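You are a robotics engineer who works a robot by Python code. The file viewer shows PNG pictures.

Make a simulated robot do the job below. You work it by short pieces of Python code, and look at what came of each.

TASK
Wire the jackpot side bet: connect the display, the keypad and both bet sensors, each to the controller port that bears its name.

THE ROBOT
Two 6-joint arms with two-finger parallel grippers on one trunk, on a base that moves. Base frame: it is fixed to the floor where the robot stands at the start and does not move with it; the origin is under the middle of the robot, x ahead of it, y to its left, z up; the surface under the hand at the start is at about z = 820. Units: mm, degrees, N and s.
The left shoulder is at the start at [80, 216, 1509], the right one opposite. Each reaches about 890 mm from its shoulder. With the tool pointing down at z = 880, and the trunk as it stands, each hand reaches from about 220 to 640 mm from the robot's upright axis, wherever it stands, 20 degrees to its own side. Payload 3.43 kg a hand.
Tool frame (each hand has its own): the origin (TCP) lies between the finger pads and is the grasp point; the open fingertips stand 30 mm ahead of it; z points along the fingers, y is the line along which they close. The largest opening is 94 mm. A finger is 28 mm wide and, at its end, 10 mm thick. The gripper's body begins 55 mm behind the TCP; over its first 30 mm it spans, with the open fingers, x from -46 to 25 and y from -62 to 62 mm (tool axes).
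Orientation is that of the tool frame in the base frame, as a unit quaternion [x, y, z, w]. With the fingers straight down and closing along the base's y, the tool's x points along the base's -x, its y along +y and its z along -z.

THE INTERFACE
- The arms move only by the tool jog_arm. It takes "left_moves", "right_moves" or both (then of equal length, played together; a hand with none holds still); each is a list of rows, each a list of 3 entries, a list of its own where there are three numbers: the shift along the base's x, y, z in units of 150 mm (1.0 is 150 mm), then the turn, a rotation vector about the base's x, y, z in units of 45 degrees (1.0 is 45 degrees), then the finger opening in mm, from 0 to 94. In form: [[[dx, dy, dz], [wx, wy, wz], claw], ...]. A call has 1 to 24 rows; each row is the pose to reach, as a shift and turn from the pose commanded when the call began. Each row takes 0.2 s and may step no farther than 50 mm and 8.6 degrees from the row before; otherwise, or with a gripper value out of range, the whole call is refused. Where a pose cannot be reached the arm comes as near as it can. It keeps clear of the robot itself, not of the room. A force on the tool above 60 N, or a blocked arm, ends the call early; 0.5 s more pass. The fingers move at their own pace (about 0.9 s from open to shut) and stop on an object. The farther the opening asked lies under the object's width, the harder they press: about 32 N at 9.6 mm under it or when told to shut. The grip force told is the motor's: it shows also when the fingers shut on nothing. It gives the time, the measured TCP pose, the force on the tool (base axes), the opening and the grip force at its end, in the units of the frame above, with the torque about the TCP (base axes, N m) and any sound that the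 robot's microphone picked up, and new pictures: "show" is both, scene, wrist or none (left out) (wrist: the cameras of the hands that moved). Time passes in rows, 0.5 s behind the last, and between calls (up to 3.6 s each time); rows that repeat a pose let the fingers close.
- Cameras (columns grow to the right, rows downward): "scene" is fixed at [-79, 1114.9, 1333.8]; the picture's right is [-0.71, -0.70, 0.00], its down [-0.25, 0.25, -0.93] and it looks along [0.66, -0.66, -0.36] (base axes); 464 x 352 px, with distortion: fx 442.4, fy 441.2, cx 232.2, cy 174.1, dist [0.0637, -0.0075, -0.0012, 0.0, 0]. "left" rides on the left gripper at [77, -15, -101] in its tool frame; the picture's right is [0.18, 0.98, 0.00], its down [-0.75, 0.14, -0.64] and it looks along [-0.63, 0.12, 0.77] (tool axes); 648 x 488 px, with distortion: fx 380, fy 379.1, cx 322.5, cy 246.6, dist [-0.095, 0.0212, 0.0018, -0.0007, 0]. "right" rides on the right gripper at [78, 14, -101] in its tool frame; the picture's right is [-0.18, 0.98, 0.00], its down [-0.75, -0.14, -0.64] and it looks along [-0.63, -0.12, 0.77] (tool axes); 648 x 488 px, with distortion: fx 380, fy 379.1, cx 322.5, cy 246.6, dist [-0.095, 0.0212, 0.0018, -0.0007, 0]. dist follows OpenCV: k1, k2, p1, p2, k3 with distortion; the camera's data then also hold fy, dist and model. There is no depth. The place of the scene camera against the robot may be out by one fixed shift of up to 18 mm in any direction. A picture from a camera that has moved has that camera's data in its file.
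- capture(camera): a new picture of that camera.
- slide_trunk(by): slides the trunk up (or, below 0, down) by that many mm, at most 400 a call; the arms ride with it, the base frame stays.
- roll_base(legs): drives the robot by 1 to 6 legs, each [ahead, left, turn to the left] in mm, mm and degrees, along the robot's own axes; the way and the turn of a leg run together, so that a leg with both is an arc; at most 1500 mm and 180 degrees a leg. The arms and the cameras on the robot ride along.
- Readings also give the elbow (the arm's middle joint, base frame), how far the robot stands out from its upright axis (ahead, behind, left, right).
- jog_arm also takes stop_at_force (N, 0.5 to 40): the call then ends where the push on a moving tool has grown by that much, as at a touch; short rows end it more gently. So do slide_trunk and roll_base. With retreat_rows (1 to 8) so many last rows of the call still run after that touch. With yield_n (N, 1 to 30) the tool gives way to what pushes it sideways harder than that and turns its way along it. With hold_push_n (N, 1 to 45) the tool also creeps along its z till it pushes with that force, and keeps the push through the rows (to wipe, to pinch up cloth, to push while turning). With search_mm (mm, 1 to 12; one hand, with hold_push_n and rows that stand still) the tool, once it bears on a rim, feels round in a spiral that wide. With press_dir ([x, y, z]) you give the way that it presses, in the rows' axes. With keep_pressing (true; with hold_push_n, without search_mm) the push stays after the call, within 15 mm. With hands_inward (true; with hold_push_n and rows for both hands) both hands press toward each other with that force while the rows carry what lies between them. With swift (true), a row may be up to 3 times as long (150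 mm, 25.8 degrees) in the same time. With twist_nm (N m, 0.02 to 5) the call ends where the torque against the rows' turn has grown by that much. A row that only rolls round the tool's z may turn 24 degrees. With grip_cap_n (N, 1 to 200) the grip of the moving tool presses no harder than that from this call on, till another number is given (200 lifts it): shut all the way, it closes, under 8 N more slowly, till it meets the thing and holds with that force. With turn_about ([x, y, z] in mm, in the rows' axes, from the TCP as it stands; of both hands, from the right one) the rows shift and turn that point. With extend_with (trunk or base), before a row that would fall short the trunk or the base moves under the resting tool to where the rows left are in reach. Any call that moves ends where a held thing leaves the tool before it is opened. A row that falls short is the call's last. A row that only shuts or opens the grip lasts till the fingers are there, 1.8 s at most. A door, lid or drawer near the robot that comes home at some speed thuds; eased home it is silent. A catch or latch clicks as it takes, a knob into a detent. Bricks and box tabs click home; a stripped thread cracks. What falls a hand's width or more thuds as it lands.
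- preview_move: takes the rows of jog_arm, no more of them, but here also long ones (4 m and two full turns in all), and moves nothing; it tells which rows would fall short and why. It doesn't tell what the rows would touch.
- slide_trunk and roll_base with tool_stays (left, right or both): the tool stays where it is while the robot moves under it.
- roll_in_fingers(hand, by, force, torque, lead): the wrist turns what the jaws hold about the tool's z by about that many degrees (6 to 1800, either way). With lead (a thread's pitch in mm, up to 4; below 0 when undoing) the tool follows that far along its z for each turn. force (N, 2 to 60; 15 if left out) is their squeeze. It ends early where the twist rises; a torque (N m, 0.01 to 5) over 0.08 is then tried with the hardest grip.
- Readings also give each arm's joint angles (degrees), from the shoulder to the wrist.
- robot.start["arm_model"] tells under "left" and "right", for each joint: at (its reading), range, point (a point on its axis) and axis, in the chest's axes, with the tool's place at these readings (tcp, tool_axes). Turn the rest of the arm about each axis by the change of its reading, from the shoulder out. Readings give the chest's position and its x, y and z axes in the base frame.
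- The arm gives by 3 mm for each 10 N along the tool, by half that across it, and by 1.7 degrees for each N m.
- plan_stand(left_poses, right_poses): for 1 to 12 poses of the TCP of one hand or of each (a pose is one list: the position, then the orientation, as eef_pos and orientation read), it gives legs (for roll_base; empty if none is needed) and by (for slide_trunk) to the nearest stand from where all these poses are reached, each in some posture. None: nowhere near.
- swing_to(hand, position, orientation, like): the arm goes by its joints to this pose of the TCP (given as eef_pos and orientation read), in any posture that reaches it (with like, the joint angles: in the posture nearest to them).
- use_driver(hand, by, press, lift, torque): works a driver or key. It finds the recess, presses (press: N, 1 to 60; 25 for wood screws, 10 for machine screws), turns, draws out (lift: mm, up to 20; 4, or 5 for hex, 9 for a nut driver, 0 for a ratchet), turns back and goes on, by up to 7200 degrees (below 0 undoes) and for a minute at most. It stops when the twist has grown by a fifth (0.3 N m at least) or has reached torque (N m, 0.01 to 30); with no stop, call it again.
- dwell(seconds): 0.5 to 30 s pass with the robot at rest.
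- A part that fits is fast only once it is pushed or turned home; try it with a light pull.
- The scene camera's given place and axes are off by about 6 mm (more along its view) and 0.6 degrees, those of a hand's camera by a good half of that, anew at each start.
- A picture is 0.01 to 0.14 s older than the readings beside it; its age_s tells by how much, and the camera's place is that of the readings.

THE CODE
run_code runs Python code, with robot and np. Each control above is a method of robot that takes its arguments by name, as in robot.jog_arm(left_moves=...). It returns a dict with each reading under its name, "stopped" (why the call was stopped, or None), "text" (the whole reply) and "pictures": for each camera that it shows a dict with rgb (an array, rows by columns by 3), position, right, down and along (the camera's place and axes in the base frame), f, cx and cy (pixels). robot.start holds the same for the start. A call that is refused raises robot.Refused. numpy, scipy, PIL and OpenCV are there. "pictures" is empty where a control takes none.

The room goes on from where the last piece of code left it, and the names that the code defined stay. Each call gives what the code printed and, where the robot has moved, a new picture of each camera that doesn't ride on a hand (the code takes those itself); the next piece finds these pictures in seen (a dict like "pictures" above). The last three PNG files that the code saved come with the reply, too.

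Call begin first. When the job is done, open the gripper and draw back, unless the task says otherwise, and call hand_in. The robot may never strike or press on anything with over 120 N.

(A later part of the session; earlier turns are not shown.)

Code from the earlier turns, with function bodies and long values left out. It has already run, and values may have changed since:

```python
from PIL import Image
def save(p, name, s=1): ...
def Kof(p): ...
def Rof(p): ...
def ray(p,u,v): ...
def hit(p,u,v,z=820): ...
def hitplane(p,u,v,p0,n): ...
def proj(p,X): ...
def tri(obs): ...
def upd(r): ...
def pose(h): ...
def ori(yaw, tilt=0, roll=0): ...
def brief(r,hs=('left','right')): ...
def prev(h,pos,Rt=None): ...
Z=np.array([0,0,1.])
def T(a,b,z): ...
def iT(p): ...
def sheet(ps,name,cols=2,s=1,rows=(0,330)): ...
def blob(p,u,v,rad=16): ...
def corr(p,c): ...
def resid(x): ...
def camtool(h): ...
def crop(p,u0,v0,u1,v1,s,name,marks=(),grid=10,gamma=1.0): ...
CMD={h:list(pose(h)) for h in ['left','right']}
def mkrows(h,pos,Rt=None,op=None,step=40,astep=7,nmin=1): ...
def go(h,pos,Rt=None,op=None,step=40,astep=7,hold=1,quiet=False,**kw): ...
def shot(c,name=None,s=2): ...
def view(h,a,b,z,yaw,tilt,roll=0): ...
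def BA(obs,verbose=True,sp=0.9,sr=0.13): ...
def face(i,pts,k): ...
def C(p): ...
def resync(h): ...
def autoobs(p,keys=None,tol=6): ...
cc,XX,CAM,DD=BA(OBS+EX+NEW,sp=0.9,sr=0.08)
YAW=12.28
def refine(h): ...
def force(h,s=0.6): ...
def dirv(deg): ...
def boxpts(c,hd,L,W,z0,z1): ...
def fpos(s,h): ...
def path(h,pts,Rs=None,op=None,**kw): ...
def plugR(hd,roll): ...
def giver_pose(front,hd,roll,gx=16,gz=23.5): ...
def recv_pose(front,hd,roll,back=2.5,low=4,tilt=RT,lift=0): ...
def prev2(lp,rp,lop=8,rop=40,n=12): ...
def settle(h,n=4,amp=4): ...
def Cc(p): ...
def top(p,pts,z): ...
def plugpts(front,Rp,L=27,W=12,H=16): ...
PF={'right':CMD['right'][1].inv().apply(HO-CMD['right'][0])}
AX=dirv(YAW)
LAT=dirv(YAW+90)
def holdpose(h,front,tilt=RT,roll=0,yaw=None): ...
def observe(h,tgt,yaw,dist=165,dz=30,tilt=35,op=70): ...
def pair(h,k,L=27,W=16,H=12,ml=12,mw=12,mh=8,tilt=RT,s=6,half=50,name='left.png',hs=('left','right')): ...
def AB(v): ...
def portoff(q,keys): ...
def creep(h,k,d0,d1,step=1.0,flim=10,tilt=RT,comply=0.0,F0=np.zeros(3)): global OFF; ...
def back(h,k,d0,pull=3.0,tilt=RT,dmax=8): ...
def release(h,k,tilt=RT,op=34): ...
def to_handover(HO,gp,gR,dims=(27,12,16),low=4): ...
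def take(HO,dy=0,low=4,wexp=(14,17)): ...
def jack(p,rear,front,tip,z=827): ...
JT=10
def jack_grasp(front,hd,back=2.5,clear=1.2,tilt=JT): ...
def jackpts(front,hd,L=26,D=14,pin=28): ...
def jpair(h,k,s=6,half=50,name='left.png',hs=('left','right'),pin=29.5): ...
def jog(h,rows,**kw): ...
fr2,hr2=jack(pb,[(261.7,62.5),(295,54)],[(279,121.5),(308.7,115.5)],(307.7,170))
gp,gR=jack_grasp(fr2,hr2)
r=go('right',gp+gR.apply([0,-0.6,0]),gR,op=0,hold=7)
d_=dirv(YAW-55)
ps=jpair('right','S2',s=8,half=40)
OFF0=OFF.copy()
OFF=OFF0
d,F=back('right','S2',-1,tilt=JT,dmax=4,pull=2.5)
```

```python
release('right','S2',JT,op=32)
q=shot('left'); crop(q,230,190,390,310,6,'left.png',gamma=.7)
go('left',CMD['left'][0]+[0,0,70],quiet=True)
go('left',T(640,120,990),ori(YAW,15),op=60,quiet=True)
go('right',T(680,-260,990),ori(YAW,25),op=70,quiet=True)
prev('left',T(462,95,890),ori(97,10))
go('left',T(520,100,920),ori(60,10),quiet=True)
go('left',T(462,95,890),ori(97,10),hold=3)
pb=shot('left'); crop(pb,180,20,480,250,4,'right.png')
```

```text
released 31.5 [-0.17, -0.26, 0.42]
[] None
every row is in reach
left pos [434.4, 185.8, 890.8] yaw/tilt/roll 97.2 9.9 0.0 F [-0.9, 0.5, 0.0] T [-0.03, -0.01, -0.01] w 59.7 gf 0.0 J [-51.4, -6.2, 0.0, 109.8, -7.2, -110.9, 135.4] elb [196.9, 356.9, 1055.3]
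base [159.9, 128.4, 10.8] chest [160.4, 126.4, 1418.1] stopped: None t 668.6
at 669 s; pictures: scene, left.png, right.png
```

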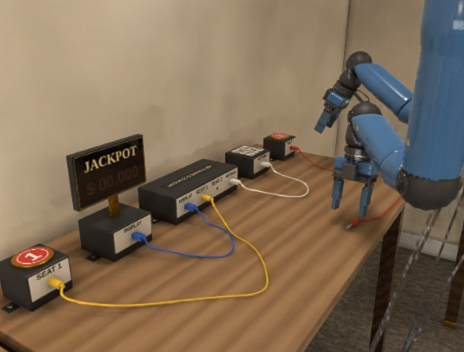

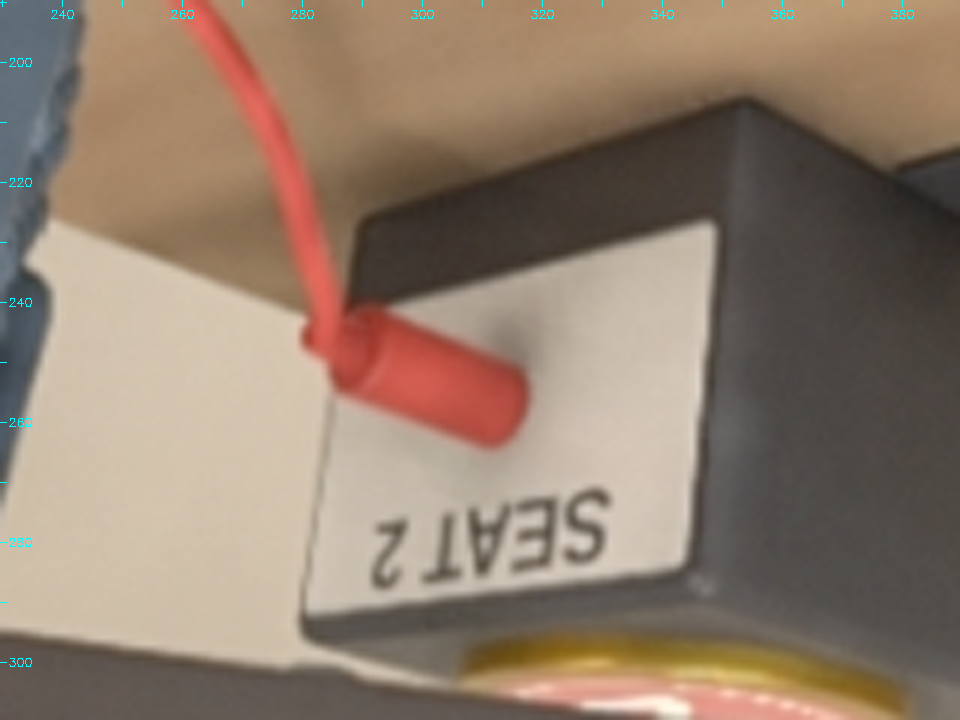

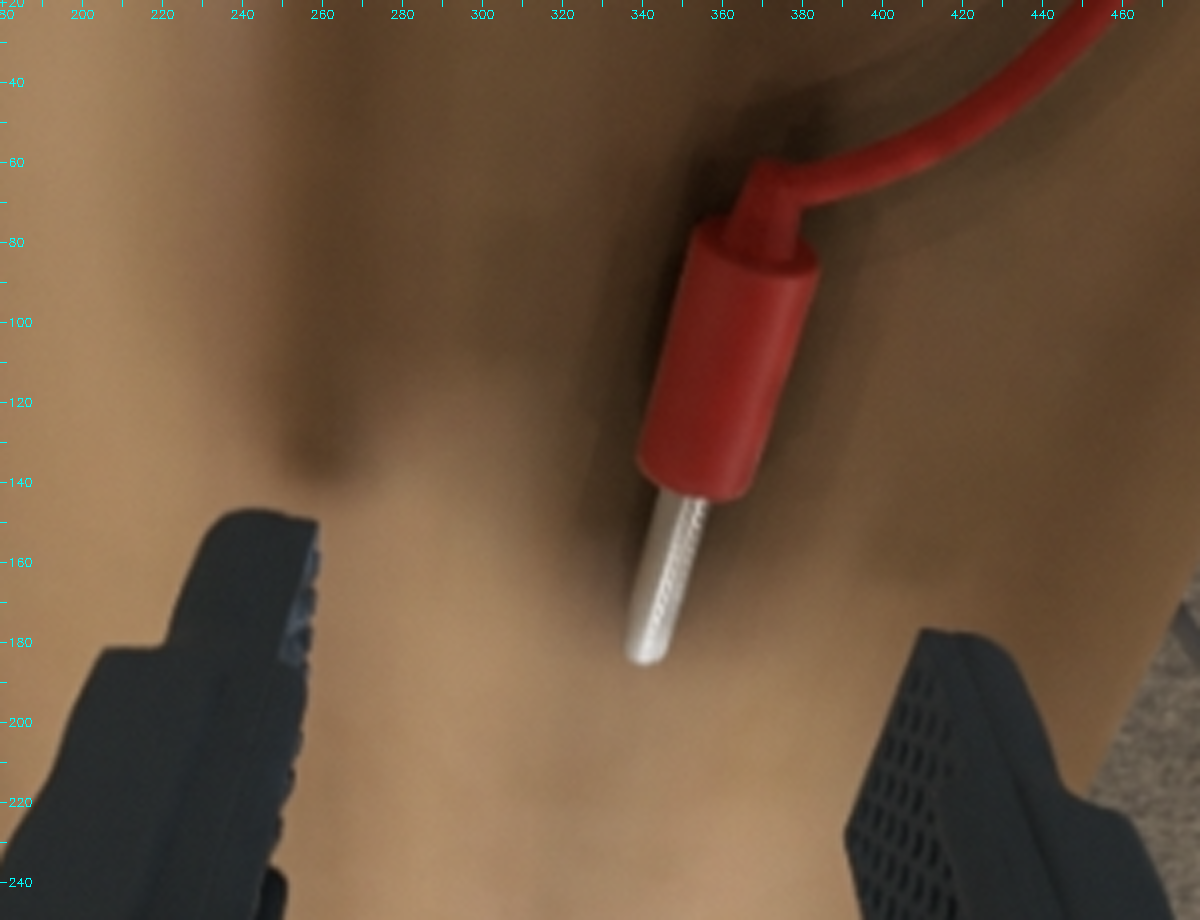

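```python
fr1,hr1=jack(pb,[(352.5,78),(384.3,86)],[(338.7,135),(366.5,141)],(340.3,185.3))
gp,gR=jack_grasp(fr1,hr1)
r=go('left',gp+[0,0,20],gR,op=32,hold=2,quiet=True)
r=go('left',gp,gR,step=5,hold=3,stop_at_force=5)
p1=shot('left')
crop(p1,230,100,430,300,4,'scene.png',list(proj(Cc(p1),jackpts(fr1,hr1,28))),gamma=.7)
assert not r['stopped']
r=go('left',gp,gR,op=0,hold=6)
assert 11.5<r['left_gripper_width']<15
PF['left']=gR.inv().apply(fr1-gp); PF['left'][1]=0
go('left',gp+[0,0,35],gR,step=15,quiet=True)
go('left',*holdpose('left',T(560,140,890),JT,yaw=70),step=20,astep=5,quiet=True)
go('left',*holdpose('left',XX['c2']-AX*130+[0,0,35],JT,yaw=25),step=20,astep=5)
go('left',*holdpose('left',XX['c2']-AX*48+[0,0,10],JT),step=12,hold=1,quiet=True)
go('left',*holdpose('left',XX['c2']-AX*48,JT),step=6,hold=2)
go('right',T(670,-80,1000),ori(YAW+35,28),op=70,quiet=True)
observe('right',XX['c2']-AX*20,52,dist=185,dz=62,tilt=30)
upd(robot.dwell(seconds=.5))
ps=jpair('left','c2',s=8,half=40); sheet(ps,'right.png')
portoff(ps[1],['c2'])
```

```text
front [452.89  94.6  827.  ] hd 97.7123465181168 body 28.215393526251294 dia 13.562694450020228 13.958077175266757 pin 29.56830715598598 tip [454.6  124.12 827.  ]
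left pos [428.1, 161.5, 852.2] yaw/tilt/roll 97.6 10.0 0.1 F [0.6, -0.1, 0.3] T [-0.03, 0.02, 0.01] w 32.2 gf 0.1 J [-55.2, -4.9, 0.0, 101.7, -6.3, -104.7, 140.7] elb [202.3, 350.9, 1053.1]
base [159.9, 128.4, 10.8] chest [160.7, 127.7, 1417.5] stopped: None t 671.1
left pos [428.2, 161.5, 851.9] yaw/tilt/roll 97.6 10.0 0.1 F [0.1, -0.1, 0.0] T [0.01, -0.02, 0.03] w 12.4 gf 32.0 J [-55.2, -4.8, 0.0, 101.6, -6.3, -104.7, 140.6] elb [202.3, 350.9, 1053.1]
base [159.9, 128.4, 10.8] chest [160.8, 127.7, 1417.5] stopped: None t 673.1
left pos [628.3, 282.2, 922.2] yaw/tilt/roll 25.3 10.0 -0.0 F [0.5, -1.1, -0.3] T [0.01, -0.02, 0.0] w 12.4 gf 31.7 J [-23.3, 8.9, 0.0, 98.3, -6.2, -99.2, 36.2] elb [286.9, 332.7, 1065.7]
base [159.9, 128.4, 10.9] chest [161.7, 128.0, 1417.2] stopped: None t 678.2
left pos [708.7, 303.6, 885.8] yaw/tilt/roll 12.5 10.1 0.1 F [0.1, 0.3, -0.8] T [0.02, 0.03, 0.0] w 12.4 gf 32.1 J [-18.0, 19.9, 0.0, 76.6, -3.4, -87.1, 19.4] elb [357.2, 337.8, 1088.7]
base [159.9, 128.4, 10.8] chest [161.6, 127.9, 1417.2] stopped: None t 681.5
right pos [675.7, 147.7, 923.7] yaw/tilt/roll 64.2 29.8 -0.2 F [0.1, -0.5, -0.4] T [0.02, 0.01, 0.01] w 70.6 gf 0.1 J [-8.7, 3.0, 0.0, 101.6, 20.5, -82.7, -43.3] elb [331.3, -51.4, 1057.8]
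base [159.9, 128.4, 10.8] chest [161.5, 128.1, 1417.2] stopped: None t 685.6
right c2 pred [331.61 251.08] found [333.24 250.6 ] area 34.1875 offset [-0.    2.11 -0.83]
at 686 s; pictures: scene, scene.png, left.png, right.png
```

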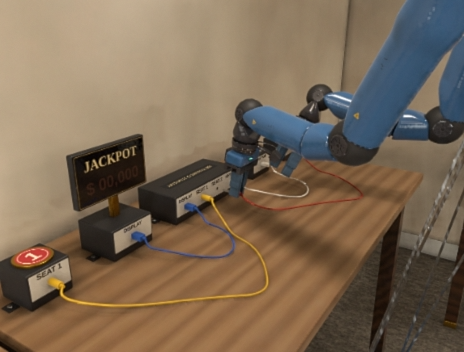

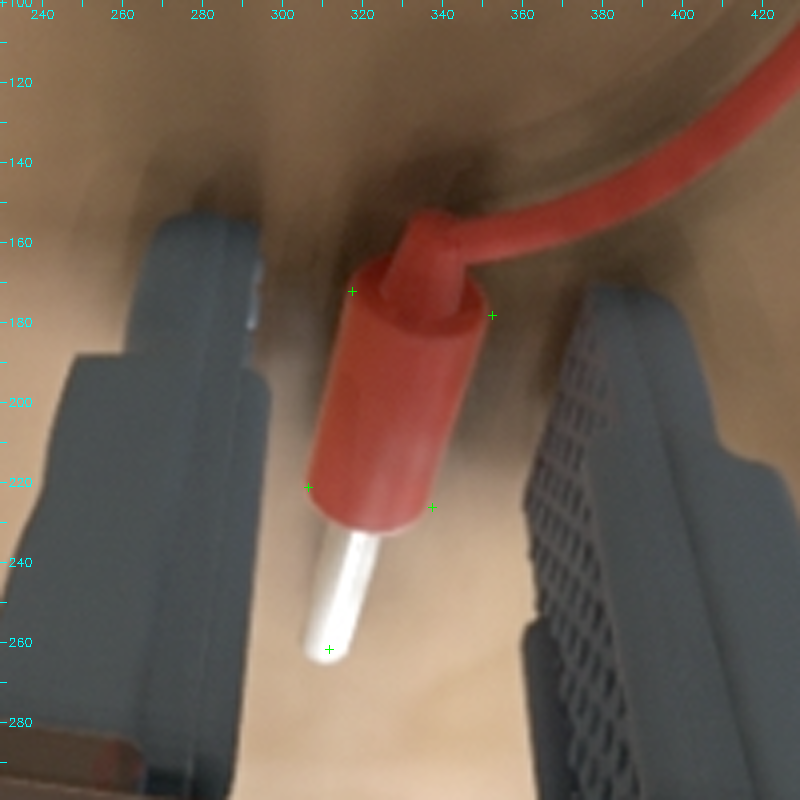

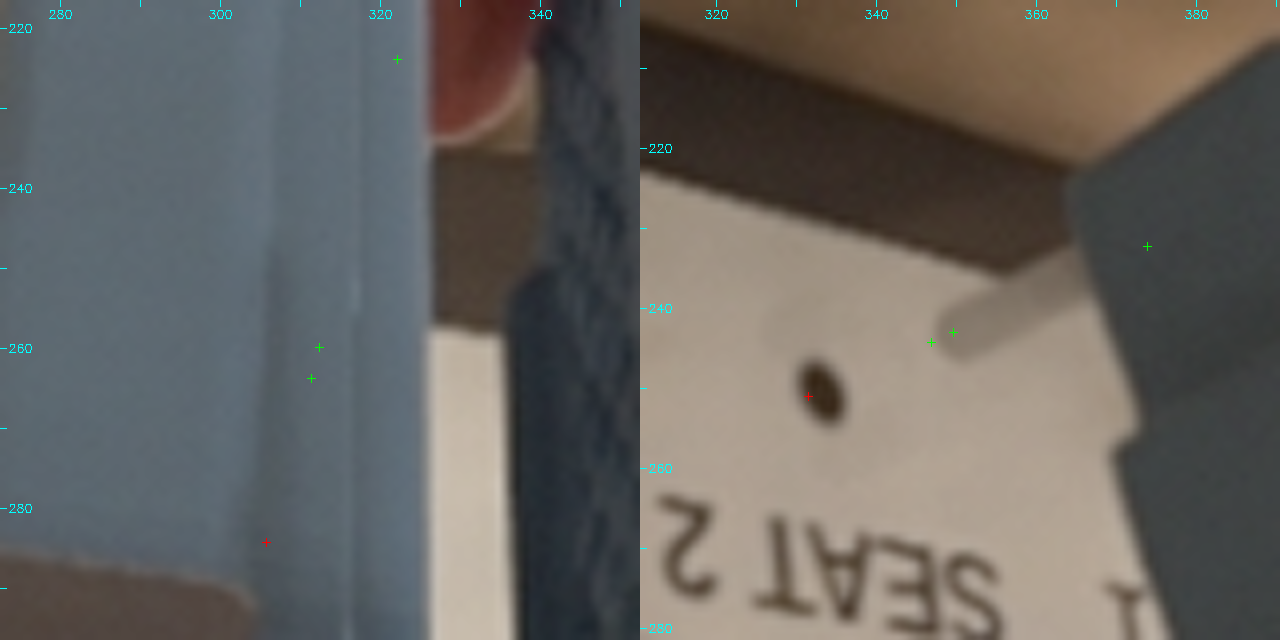

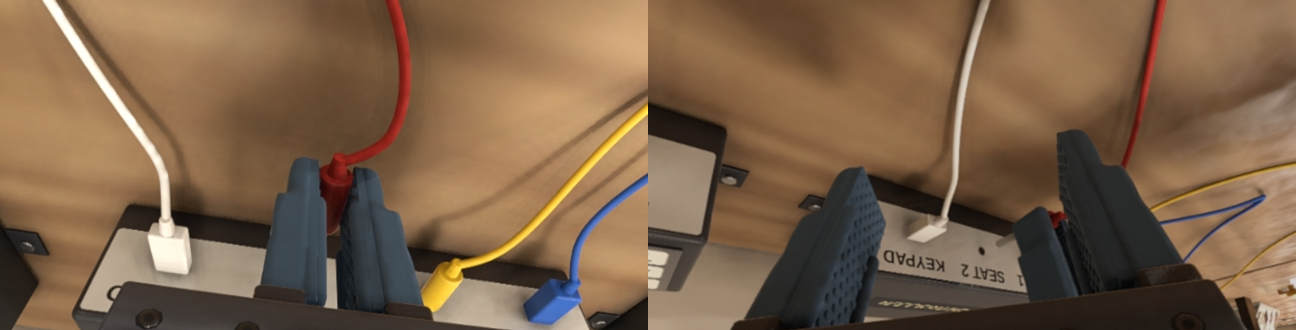

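```python
OFF=Z*-0.5+LAT*0.4
go('left',*holdpose('left',XX['c2']+OFF-AX*33,JT),step=4,hold=2,quiet=True)
d,F=creep('left','c2',33,22,1.0,7,tilt=JT,comply=.35)
ps=jpair('left','c2',s=8,half=40)
```

```text
d 32.0 F [-0.41  0.02 -0.1 ] front [-31.16   1.09  -0.91] off [ 0.4 -0.5] T [0.0, 0.01, 0.0] w 12.4 []
d 31.0 F [-0.05 -0.05 -0.17] front [-31.07   1.07  -1.21] off [ 0.4 -0.5] T [0.01, -0.01, 0.01] w 12.4 []
d 30.0 F [-0.22 -0.21 -0.3 ] front [-29.1    1.42  -0.86] off [ 0.4 -0.5] T [-0.01, 0.02, -0.01] w 12.4 []
d 29.0 F [-0.28 -0.08 -0.45] front [-28.89   1.47  -1.16] off [ 0.4 -0.5] T [-0.01, -0.03, 0.01] w 12.4 []
d 28.0 F [ 0.11  0.32 -0.01] front [-27.41   1.67  -1.46] off [ 0.4 -0.5] T [-0.03, 0.02, 0.01] w 12.4 []
d 27.0 F [-0.94 -0.56  0.28] front [-26.8   -0.3   -0.76] off [ 0.4 -0.5] T [0.01, -0.02, -0.04] w 12.4 []
d 26.0 F [-1.   -1.4  -0.61] front [-25.69   0.58  -0.16] off [ 0.4 -0.5] T [-0.02, 0.01, -0.02] w 12.4 []
d 25.0 F [-0.87 -0.84  0.94] front [-25.36  -0.72  -1.26] off [ 0.12 -0.5 ] T [0.0, -0.02, -0.01] w 12.4 []
d 24.0 F [-0.34 -1.18 -0.43] front [-23.78   0.67  -0.5 ] off [ 0.03 -0.38] T [-0.01, 0.03, -0.07] w 12.4 []
d 23.0 F [-0.43 -0.37 -1.37] front [-21.87   0.12   0.51] off [-0.17 -0.38] T [-0.05, 0.06, -0.08] w 12.4 []
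d 22.0 F [ 0.02  0.06 -0.49] front [-21.14   0.17   0.29] off [-0.17 -0.65] T [-0.03, -0.04, 0.01] w 12.4 []
at 695 s; pictures: scene, left.png
```

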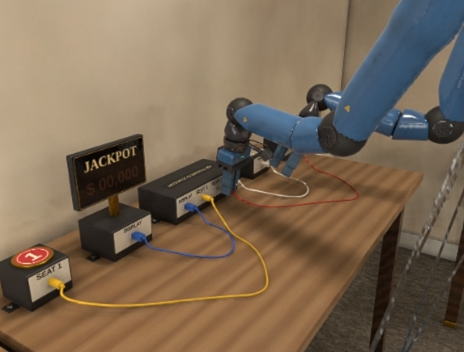

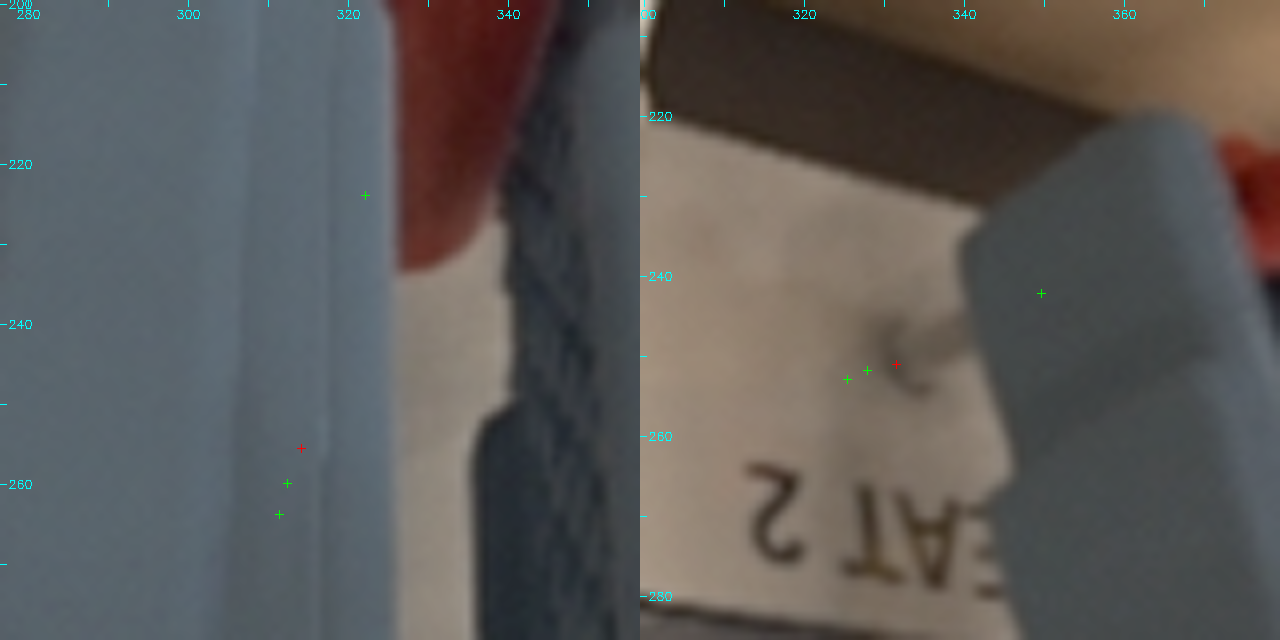

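```python
d,F=creep('left','c2',22,10,2.0,12,tilt=JT,comply=.3)
OFF0=OFF.copy()
d,F=creep('left','c2',d,-10,1.0,16,tilt=JT,comply=.15)
OFF=OFF0
go('left',*holdpose('left',XX['c2']+OFF+AX*1,JT),step=2,hold=1,quiet=True)
d,F=back('left','c2',-1,tilt=JT,dmax=4,pull=2.5)
```

```text
d 20.0 F [-0.73  0.37  0.62] front [-19.8   -0.73  -0.21] off [-0.17 -0.65] T [0.02, -0.05, 0.08] w 12.4 []
d 18.0 F [-2.32  0.38  0.73] front [-16.98  -0.23  -0.45] off [-0.17 -0.65] T [-0.01, 0.0, 0.02] w 12.4 []
d 16.0 F [-4.46  0.5   0.73] front [-18.19   0.04  -0.09] off [-0.17 -0.61] T [0.01, 0.08, 0.06] w 12.4 []
d 14.0 F [-2.44  0.65  0.78] front [-13.96  -0.51   0.15] off [-0.17 -0.57] T [-0.03, 0.08, 0.05] w 12.4 []
d 12.0 F [-3.34  0.9   1.33] front [-13.52   1.03  -1.85] off [-0.15 -0.52] T [0.0, 0.0, 0.09] w 12.4 []
d 10.0 F [-3.25  0.24  1.07] front [-12.08   0.61  -0.95] off [-0.06 -0.3 ] T [0.0, 0.02, 0.03] w 12.4 []
d 9.0 F [-5.28  0.23  0.78] front [-11.66  -0.09  -0.3 ] off [-0.06 -0.16] T [-0.02, 0.1, -0.06] w 12.4 []
d 8.0 F [-6.97  0.55  1.33] front [-10.19   0.93  -1.12] off [-0.06 -0.13] T [0.01, 0.11, 0.03] w 12.4 []
d 7.0 F [-7.36  0.16  1.54] front [-10.09   0.91  -1.12] off [-0.06 -0.02] T [-0.04, 0.1, 0.01] w 12.4 []
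d 6.0 F [-9.11  0.33  1.81] front [-9.48  0.63 -0.36] off [-0.06  0.12] T [-0.06, 0.13, 0.02] w 12.4 []
d 5.0 F [-10.77   0.81   1.76] front [-8.99  0.56 -0.26] off [-0.06  0.3 ] T [-0.04, 0.19, 0.02] w 12.4 []
d 4.0 F [-11.72   0.3    1.54] front [-8.28  0.72 -0.51] off [-0.03  0.48] T [0.0, 0.21, 0.05] w 12.4 []
d 3.0 F [-9.91  0.27  1.24] front [-7.24  0.8  -0.61] off [-0.03  0.62] T [-0.03, 0.2, -0.01] w 12.4 []
d 2.0 F [-8.9  -0.81 -0.2 ] front [-7.16  0.85 -0.57] off [-0.03  0.71] T [-0.07, 0.22, -0.03] w 12.4 []
d 1.0 F [-9.15 -0.61  0.45] front [-4.4  -0.47 -0.76] off [-0.06  0.71] T [-0.09, 0.23, -0.03] w 12.4 []
d 0.0 F [-8.93 -0.1   0.26] front [-4.4  -0.47 -0.76] off [-0.06  0.71] T [-0.04, 0.22, 0.0] w 12.4 []
d -1.0 F [-9.13 -0.46  1.57] front [-3.66  0.8   0.58] off [-0.06  0.71] T [-0.07, 0.14, 0.03] w 12.4 []
d -2.0 F [-8.97 -0.66  0.4 ] front [-3.5   0.77  0.63] off [-0.06  0.86] T [-0.03, 0.21, -0.02] w 12.4 []
d -3.0 F [-9.09 -0.45 -0.34] front [-0.45 -0.21  0.24] off [-0.07  0.86] T [-0.04, 0.23, -0.04] w 12.4 []
d -4.0 F [-9.03 -0.66 -0.23] front [0.02 0.1  0.04] off [-0.07  0.86] T [-0.07, 0.25, -0.01] w 12.4 ['heard: snap']
d -5.0 F [-8.85  0.29  0.27] front [ 0.41 -0.5  -0.76] off [-0.08  0.86] T [-0.01, 0.23, 0.04] w 12.4 []
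d -6.0 F [-10.4    0.75   0.53] front [ 0.35 -0.49 -0.8 ] off [-0.08  0.86] T [-0.03, 0.28, 0.0] w 12.4 []
d -7.0 F [-12.84   1.32   0.95] front [ 0.4  -0.51 -0.75] off [-0.06  0.86] T [-0.03, 0.3, 0.0] w 12.4 []
d -8.0 F [-14.73   0.54   1.03] front [ 0.35 -0.48 -0.78] off [0.05 0.91] T [-0.02, 0.27, 0.03] w 12.4 []
d -9.0 F [-17.21   1.07   1.33] front [ 0.42 -0.4  -0.72] off [0.05 0.98] T [-0.04, 0.26, -0.01] w 12.4 []
back d 0.0 F [-0.16  1.07  0.82] front [ 0.32 -0.51 -0.99] []
back d 1.0 F [ 2.59  0.72 -0.04] front [ 0.32 -0.51 -1.09] []
at 716 s; pictures: scene
```

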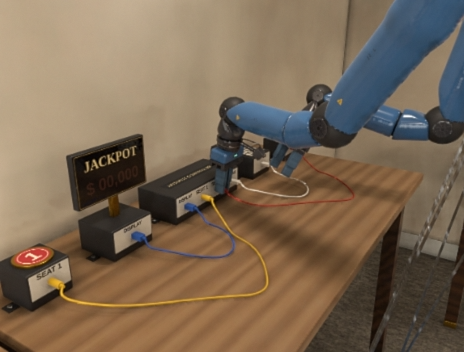

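```python
release('left','c2',JT,op=32)
go('right',CMD['right'][0]+[0,0,60],quiet=True)
go('right',T(700,-200,980),ori(YAW,20),op=94,quiet=True)
go('left',T(740,200,970),ori(YAW,10),op=94,quiet=True)
go('left',T(800,190,965),ori(YAW,8),hold=3,quiet=True); qa=shot('left')
go('left',T(700,400,985),ori(YAW,15),quiet=True)
go('left',T(740,590,965),ori(YAW,18),hold=3,quiet=True); qb=shot('left')
go('right',T(780,-200,965),ori(YAW,12),hold=3,quiet=True); qc=shot('right')
def flipsave(q,name,rows=(20,330)):
    im=Image.fromarray(np.asarray(q['rgb'])[rows[0]:rows[1]].astype(np.uint8)).rotate(180); im.resize((im.width*2,im.height*2),Image.LANCZOS).save(name)
flipsave(qa,'left.png');flipsave(qb,'scene.png');flipsave(qc,'right.png')
```

```text
released 31.4 [-0.02, 0.01, 0.22]
[] None
at 732 s; pictures: scene, left.png, scene.png, right.png
```

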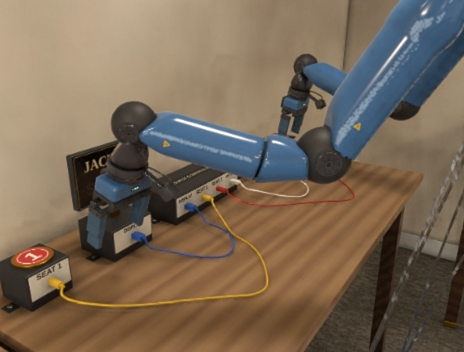

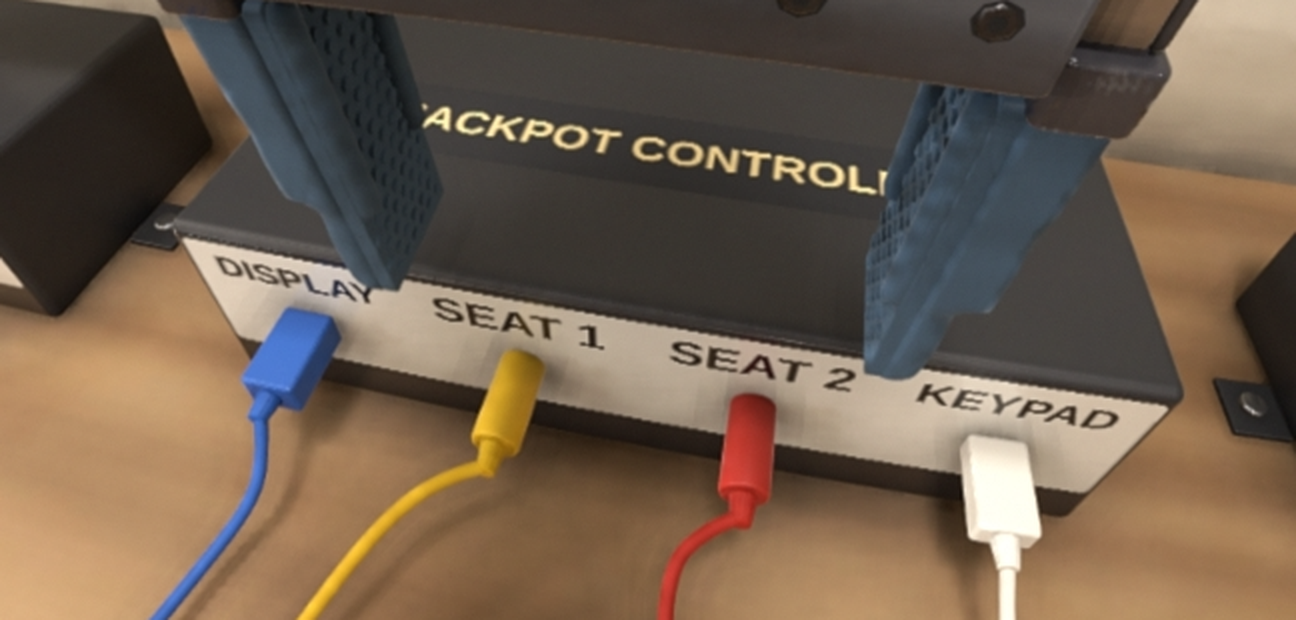

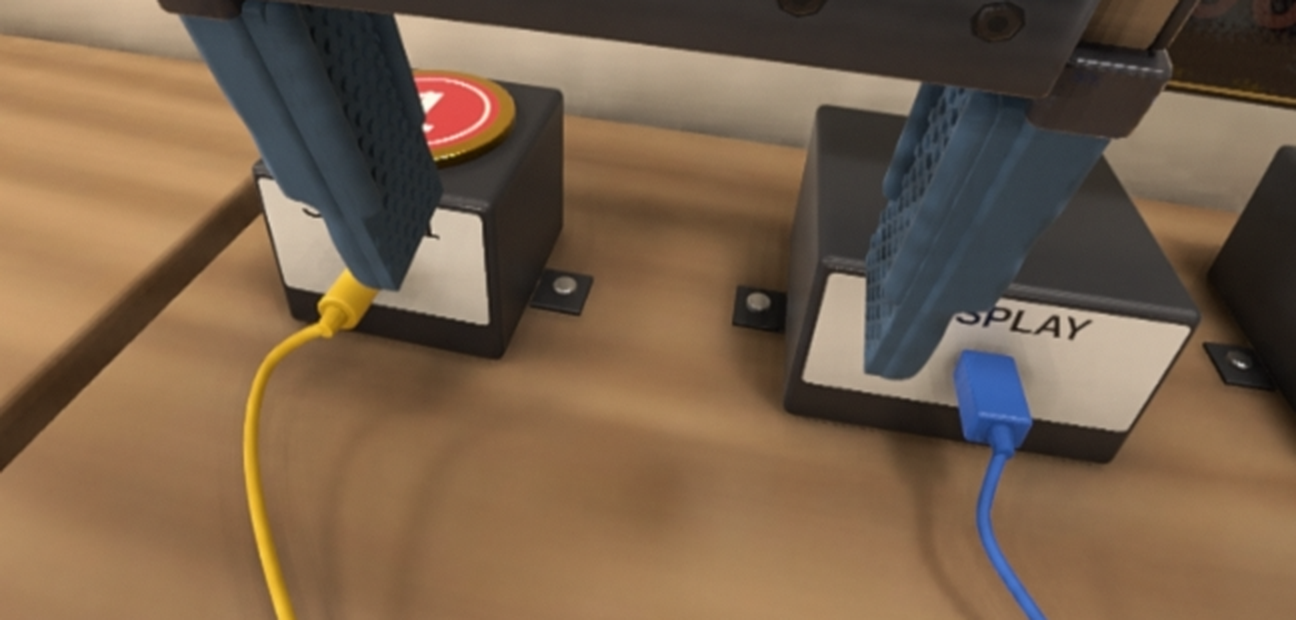

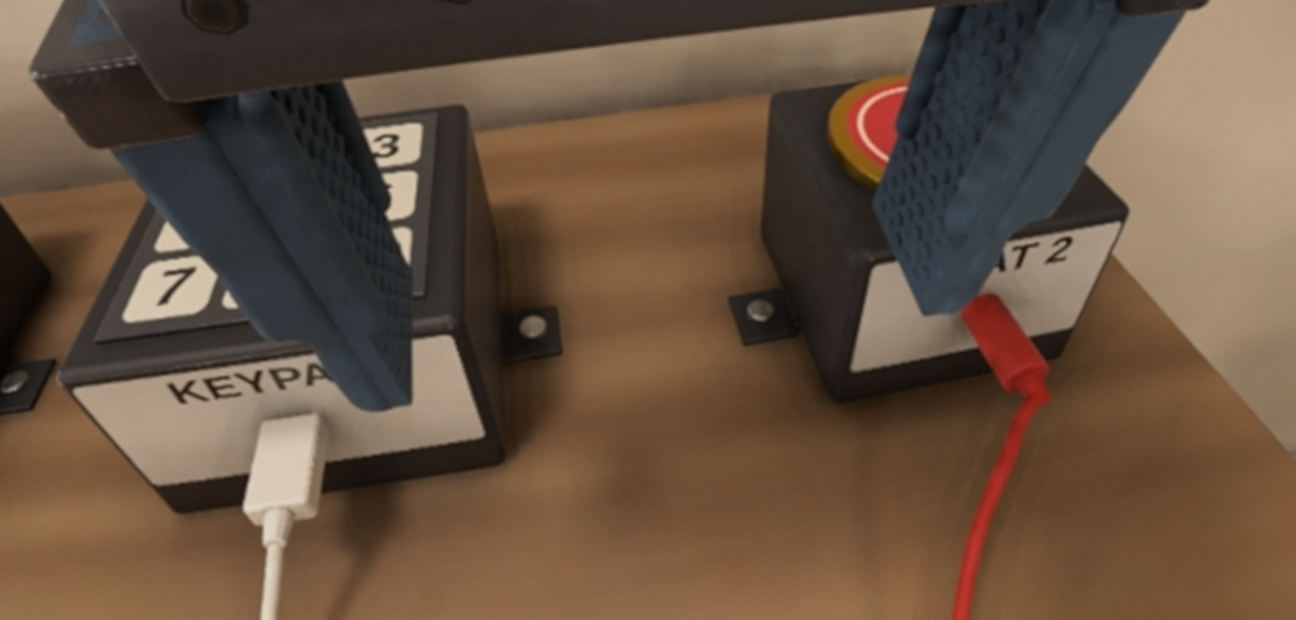

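```python
go('left',T(620,380,1000),ori(YAW,20),op=94,quiet=True)
go('right',T(620,-160,1000),ori(YAW,20),op=94,quiet=True)
r=upd(robot.slide_trunk(by=80))
r=upd(robot.roll_base(legs=[[-180,0,0]]))
r=upd(robot.dwell(seconds=3)); brief(r); print([l for l in r['text'].split('\n') if 'heard' in l])
shot('scene','scene.png',3)
```

```text
left pos [359.0, 465.4, 1078.7] yaw/tilt/roll 12.6 19.9 0.0 F [0.6, 0.1, -0.1] T [0.01, -0.03, -0.03] w 94.0 gf 0.0 J [14.8, -4.5, 0.0, 127.1, 4.7, -103.2, -11.5] elb [31.7, 323.6, 1130.3]
right pos [465.7, -65.3, 1080.2] yaw/tilt/roll 12.5 19.9 -0.1 F [0.1, 0.4, -0.1] T [-0.01, 0.03, 0.04] w 94.0 gf 0.0 J [6.8, -5.1, 0.0, 127.8, 2.8, -103.1, -7.0] elb [112.8, -103.1, 1133.8]
base [-10.2, 94.2, 11.2] chest [-11.2, 93.6, 1496.0] stopped: None t 741.5
[]
at 742 s; pictures: scene, scene.png
```

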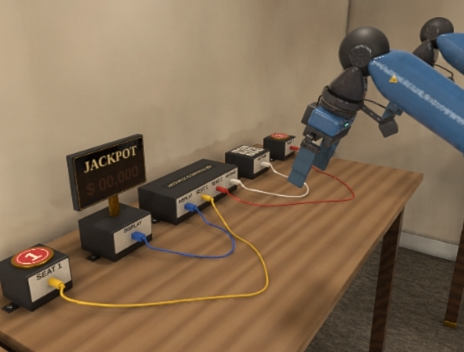

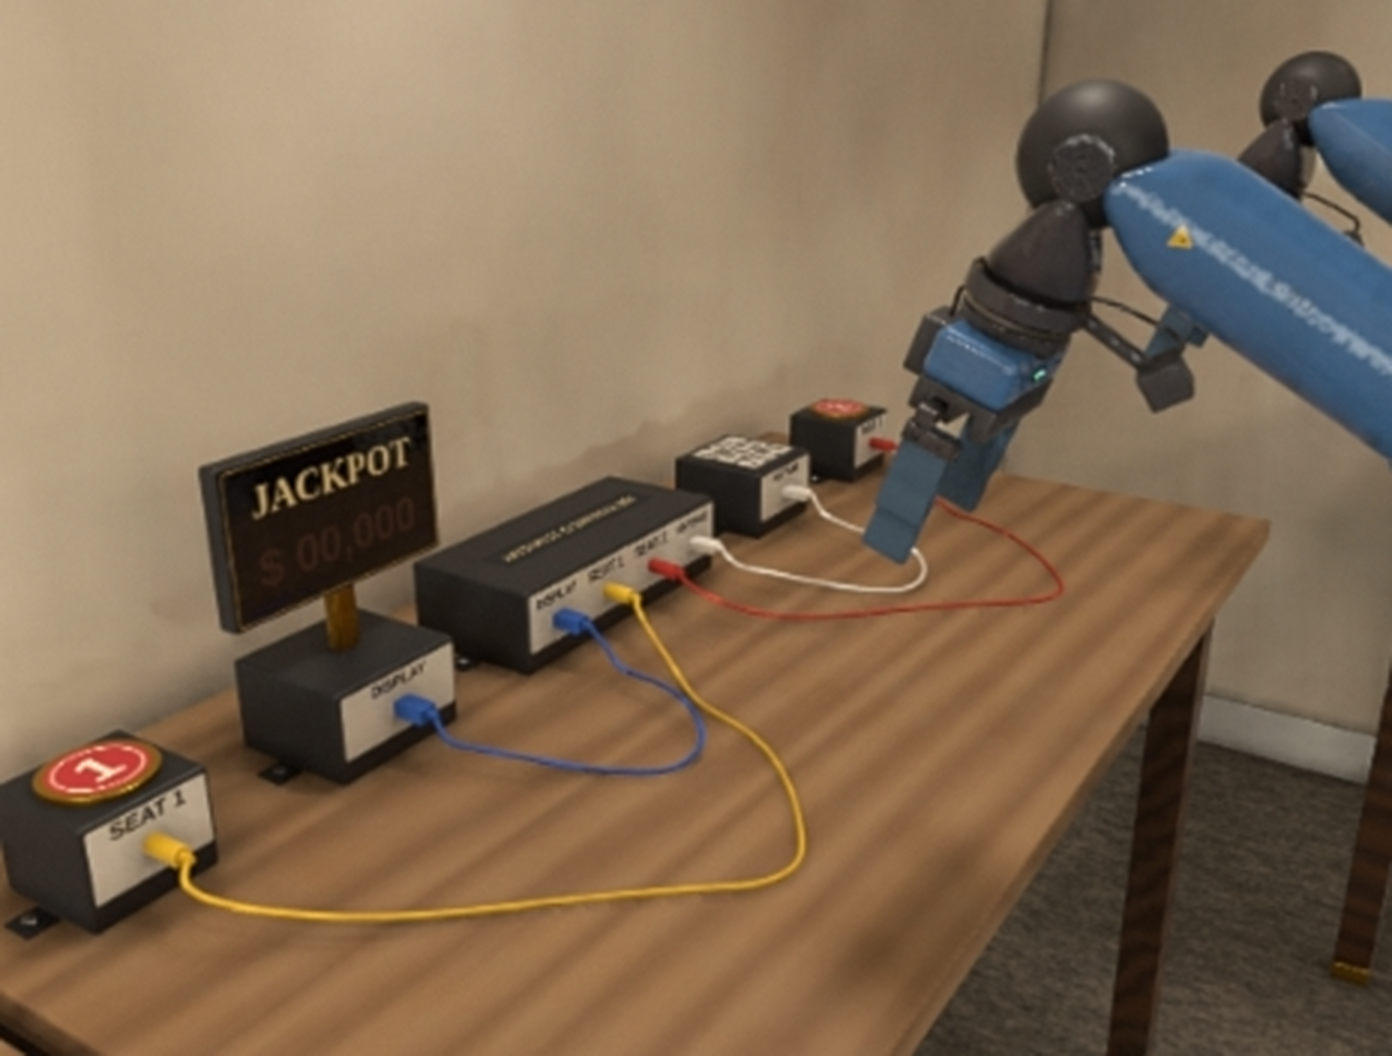

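Request:
hand_in()

```text
Handed in.
```

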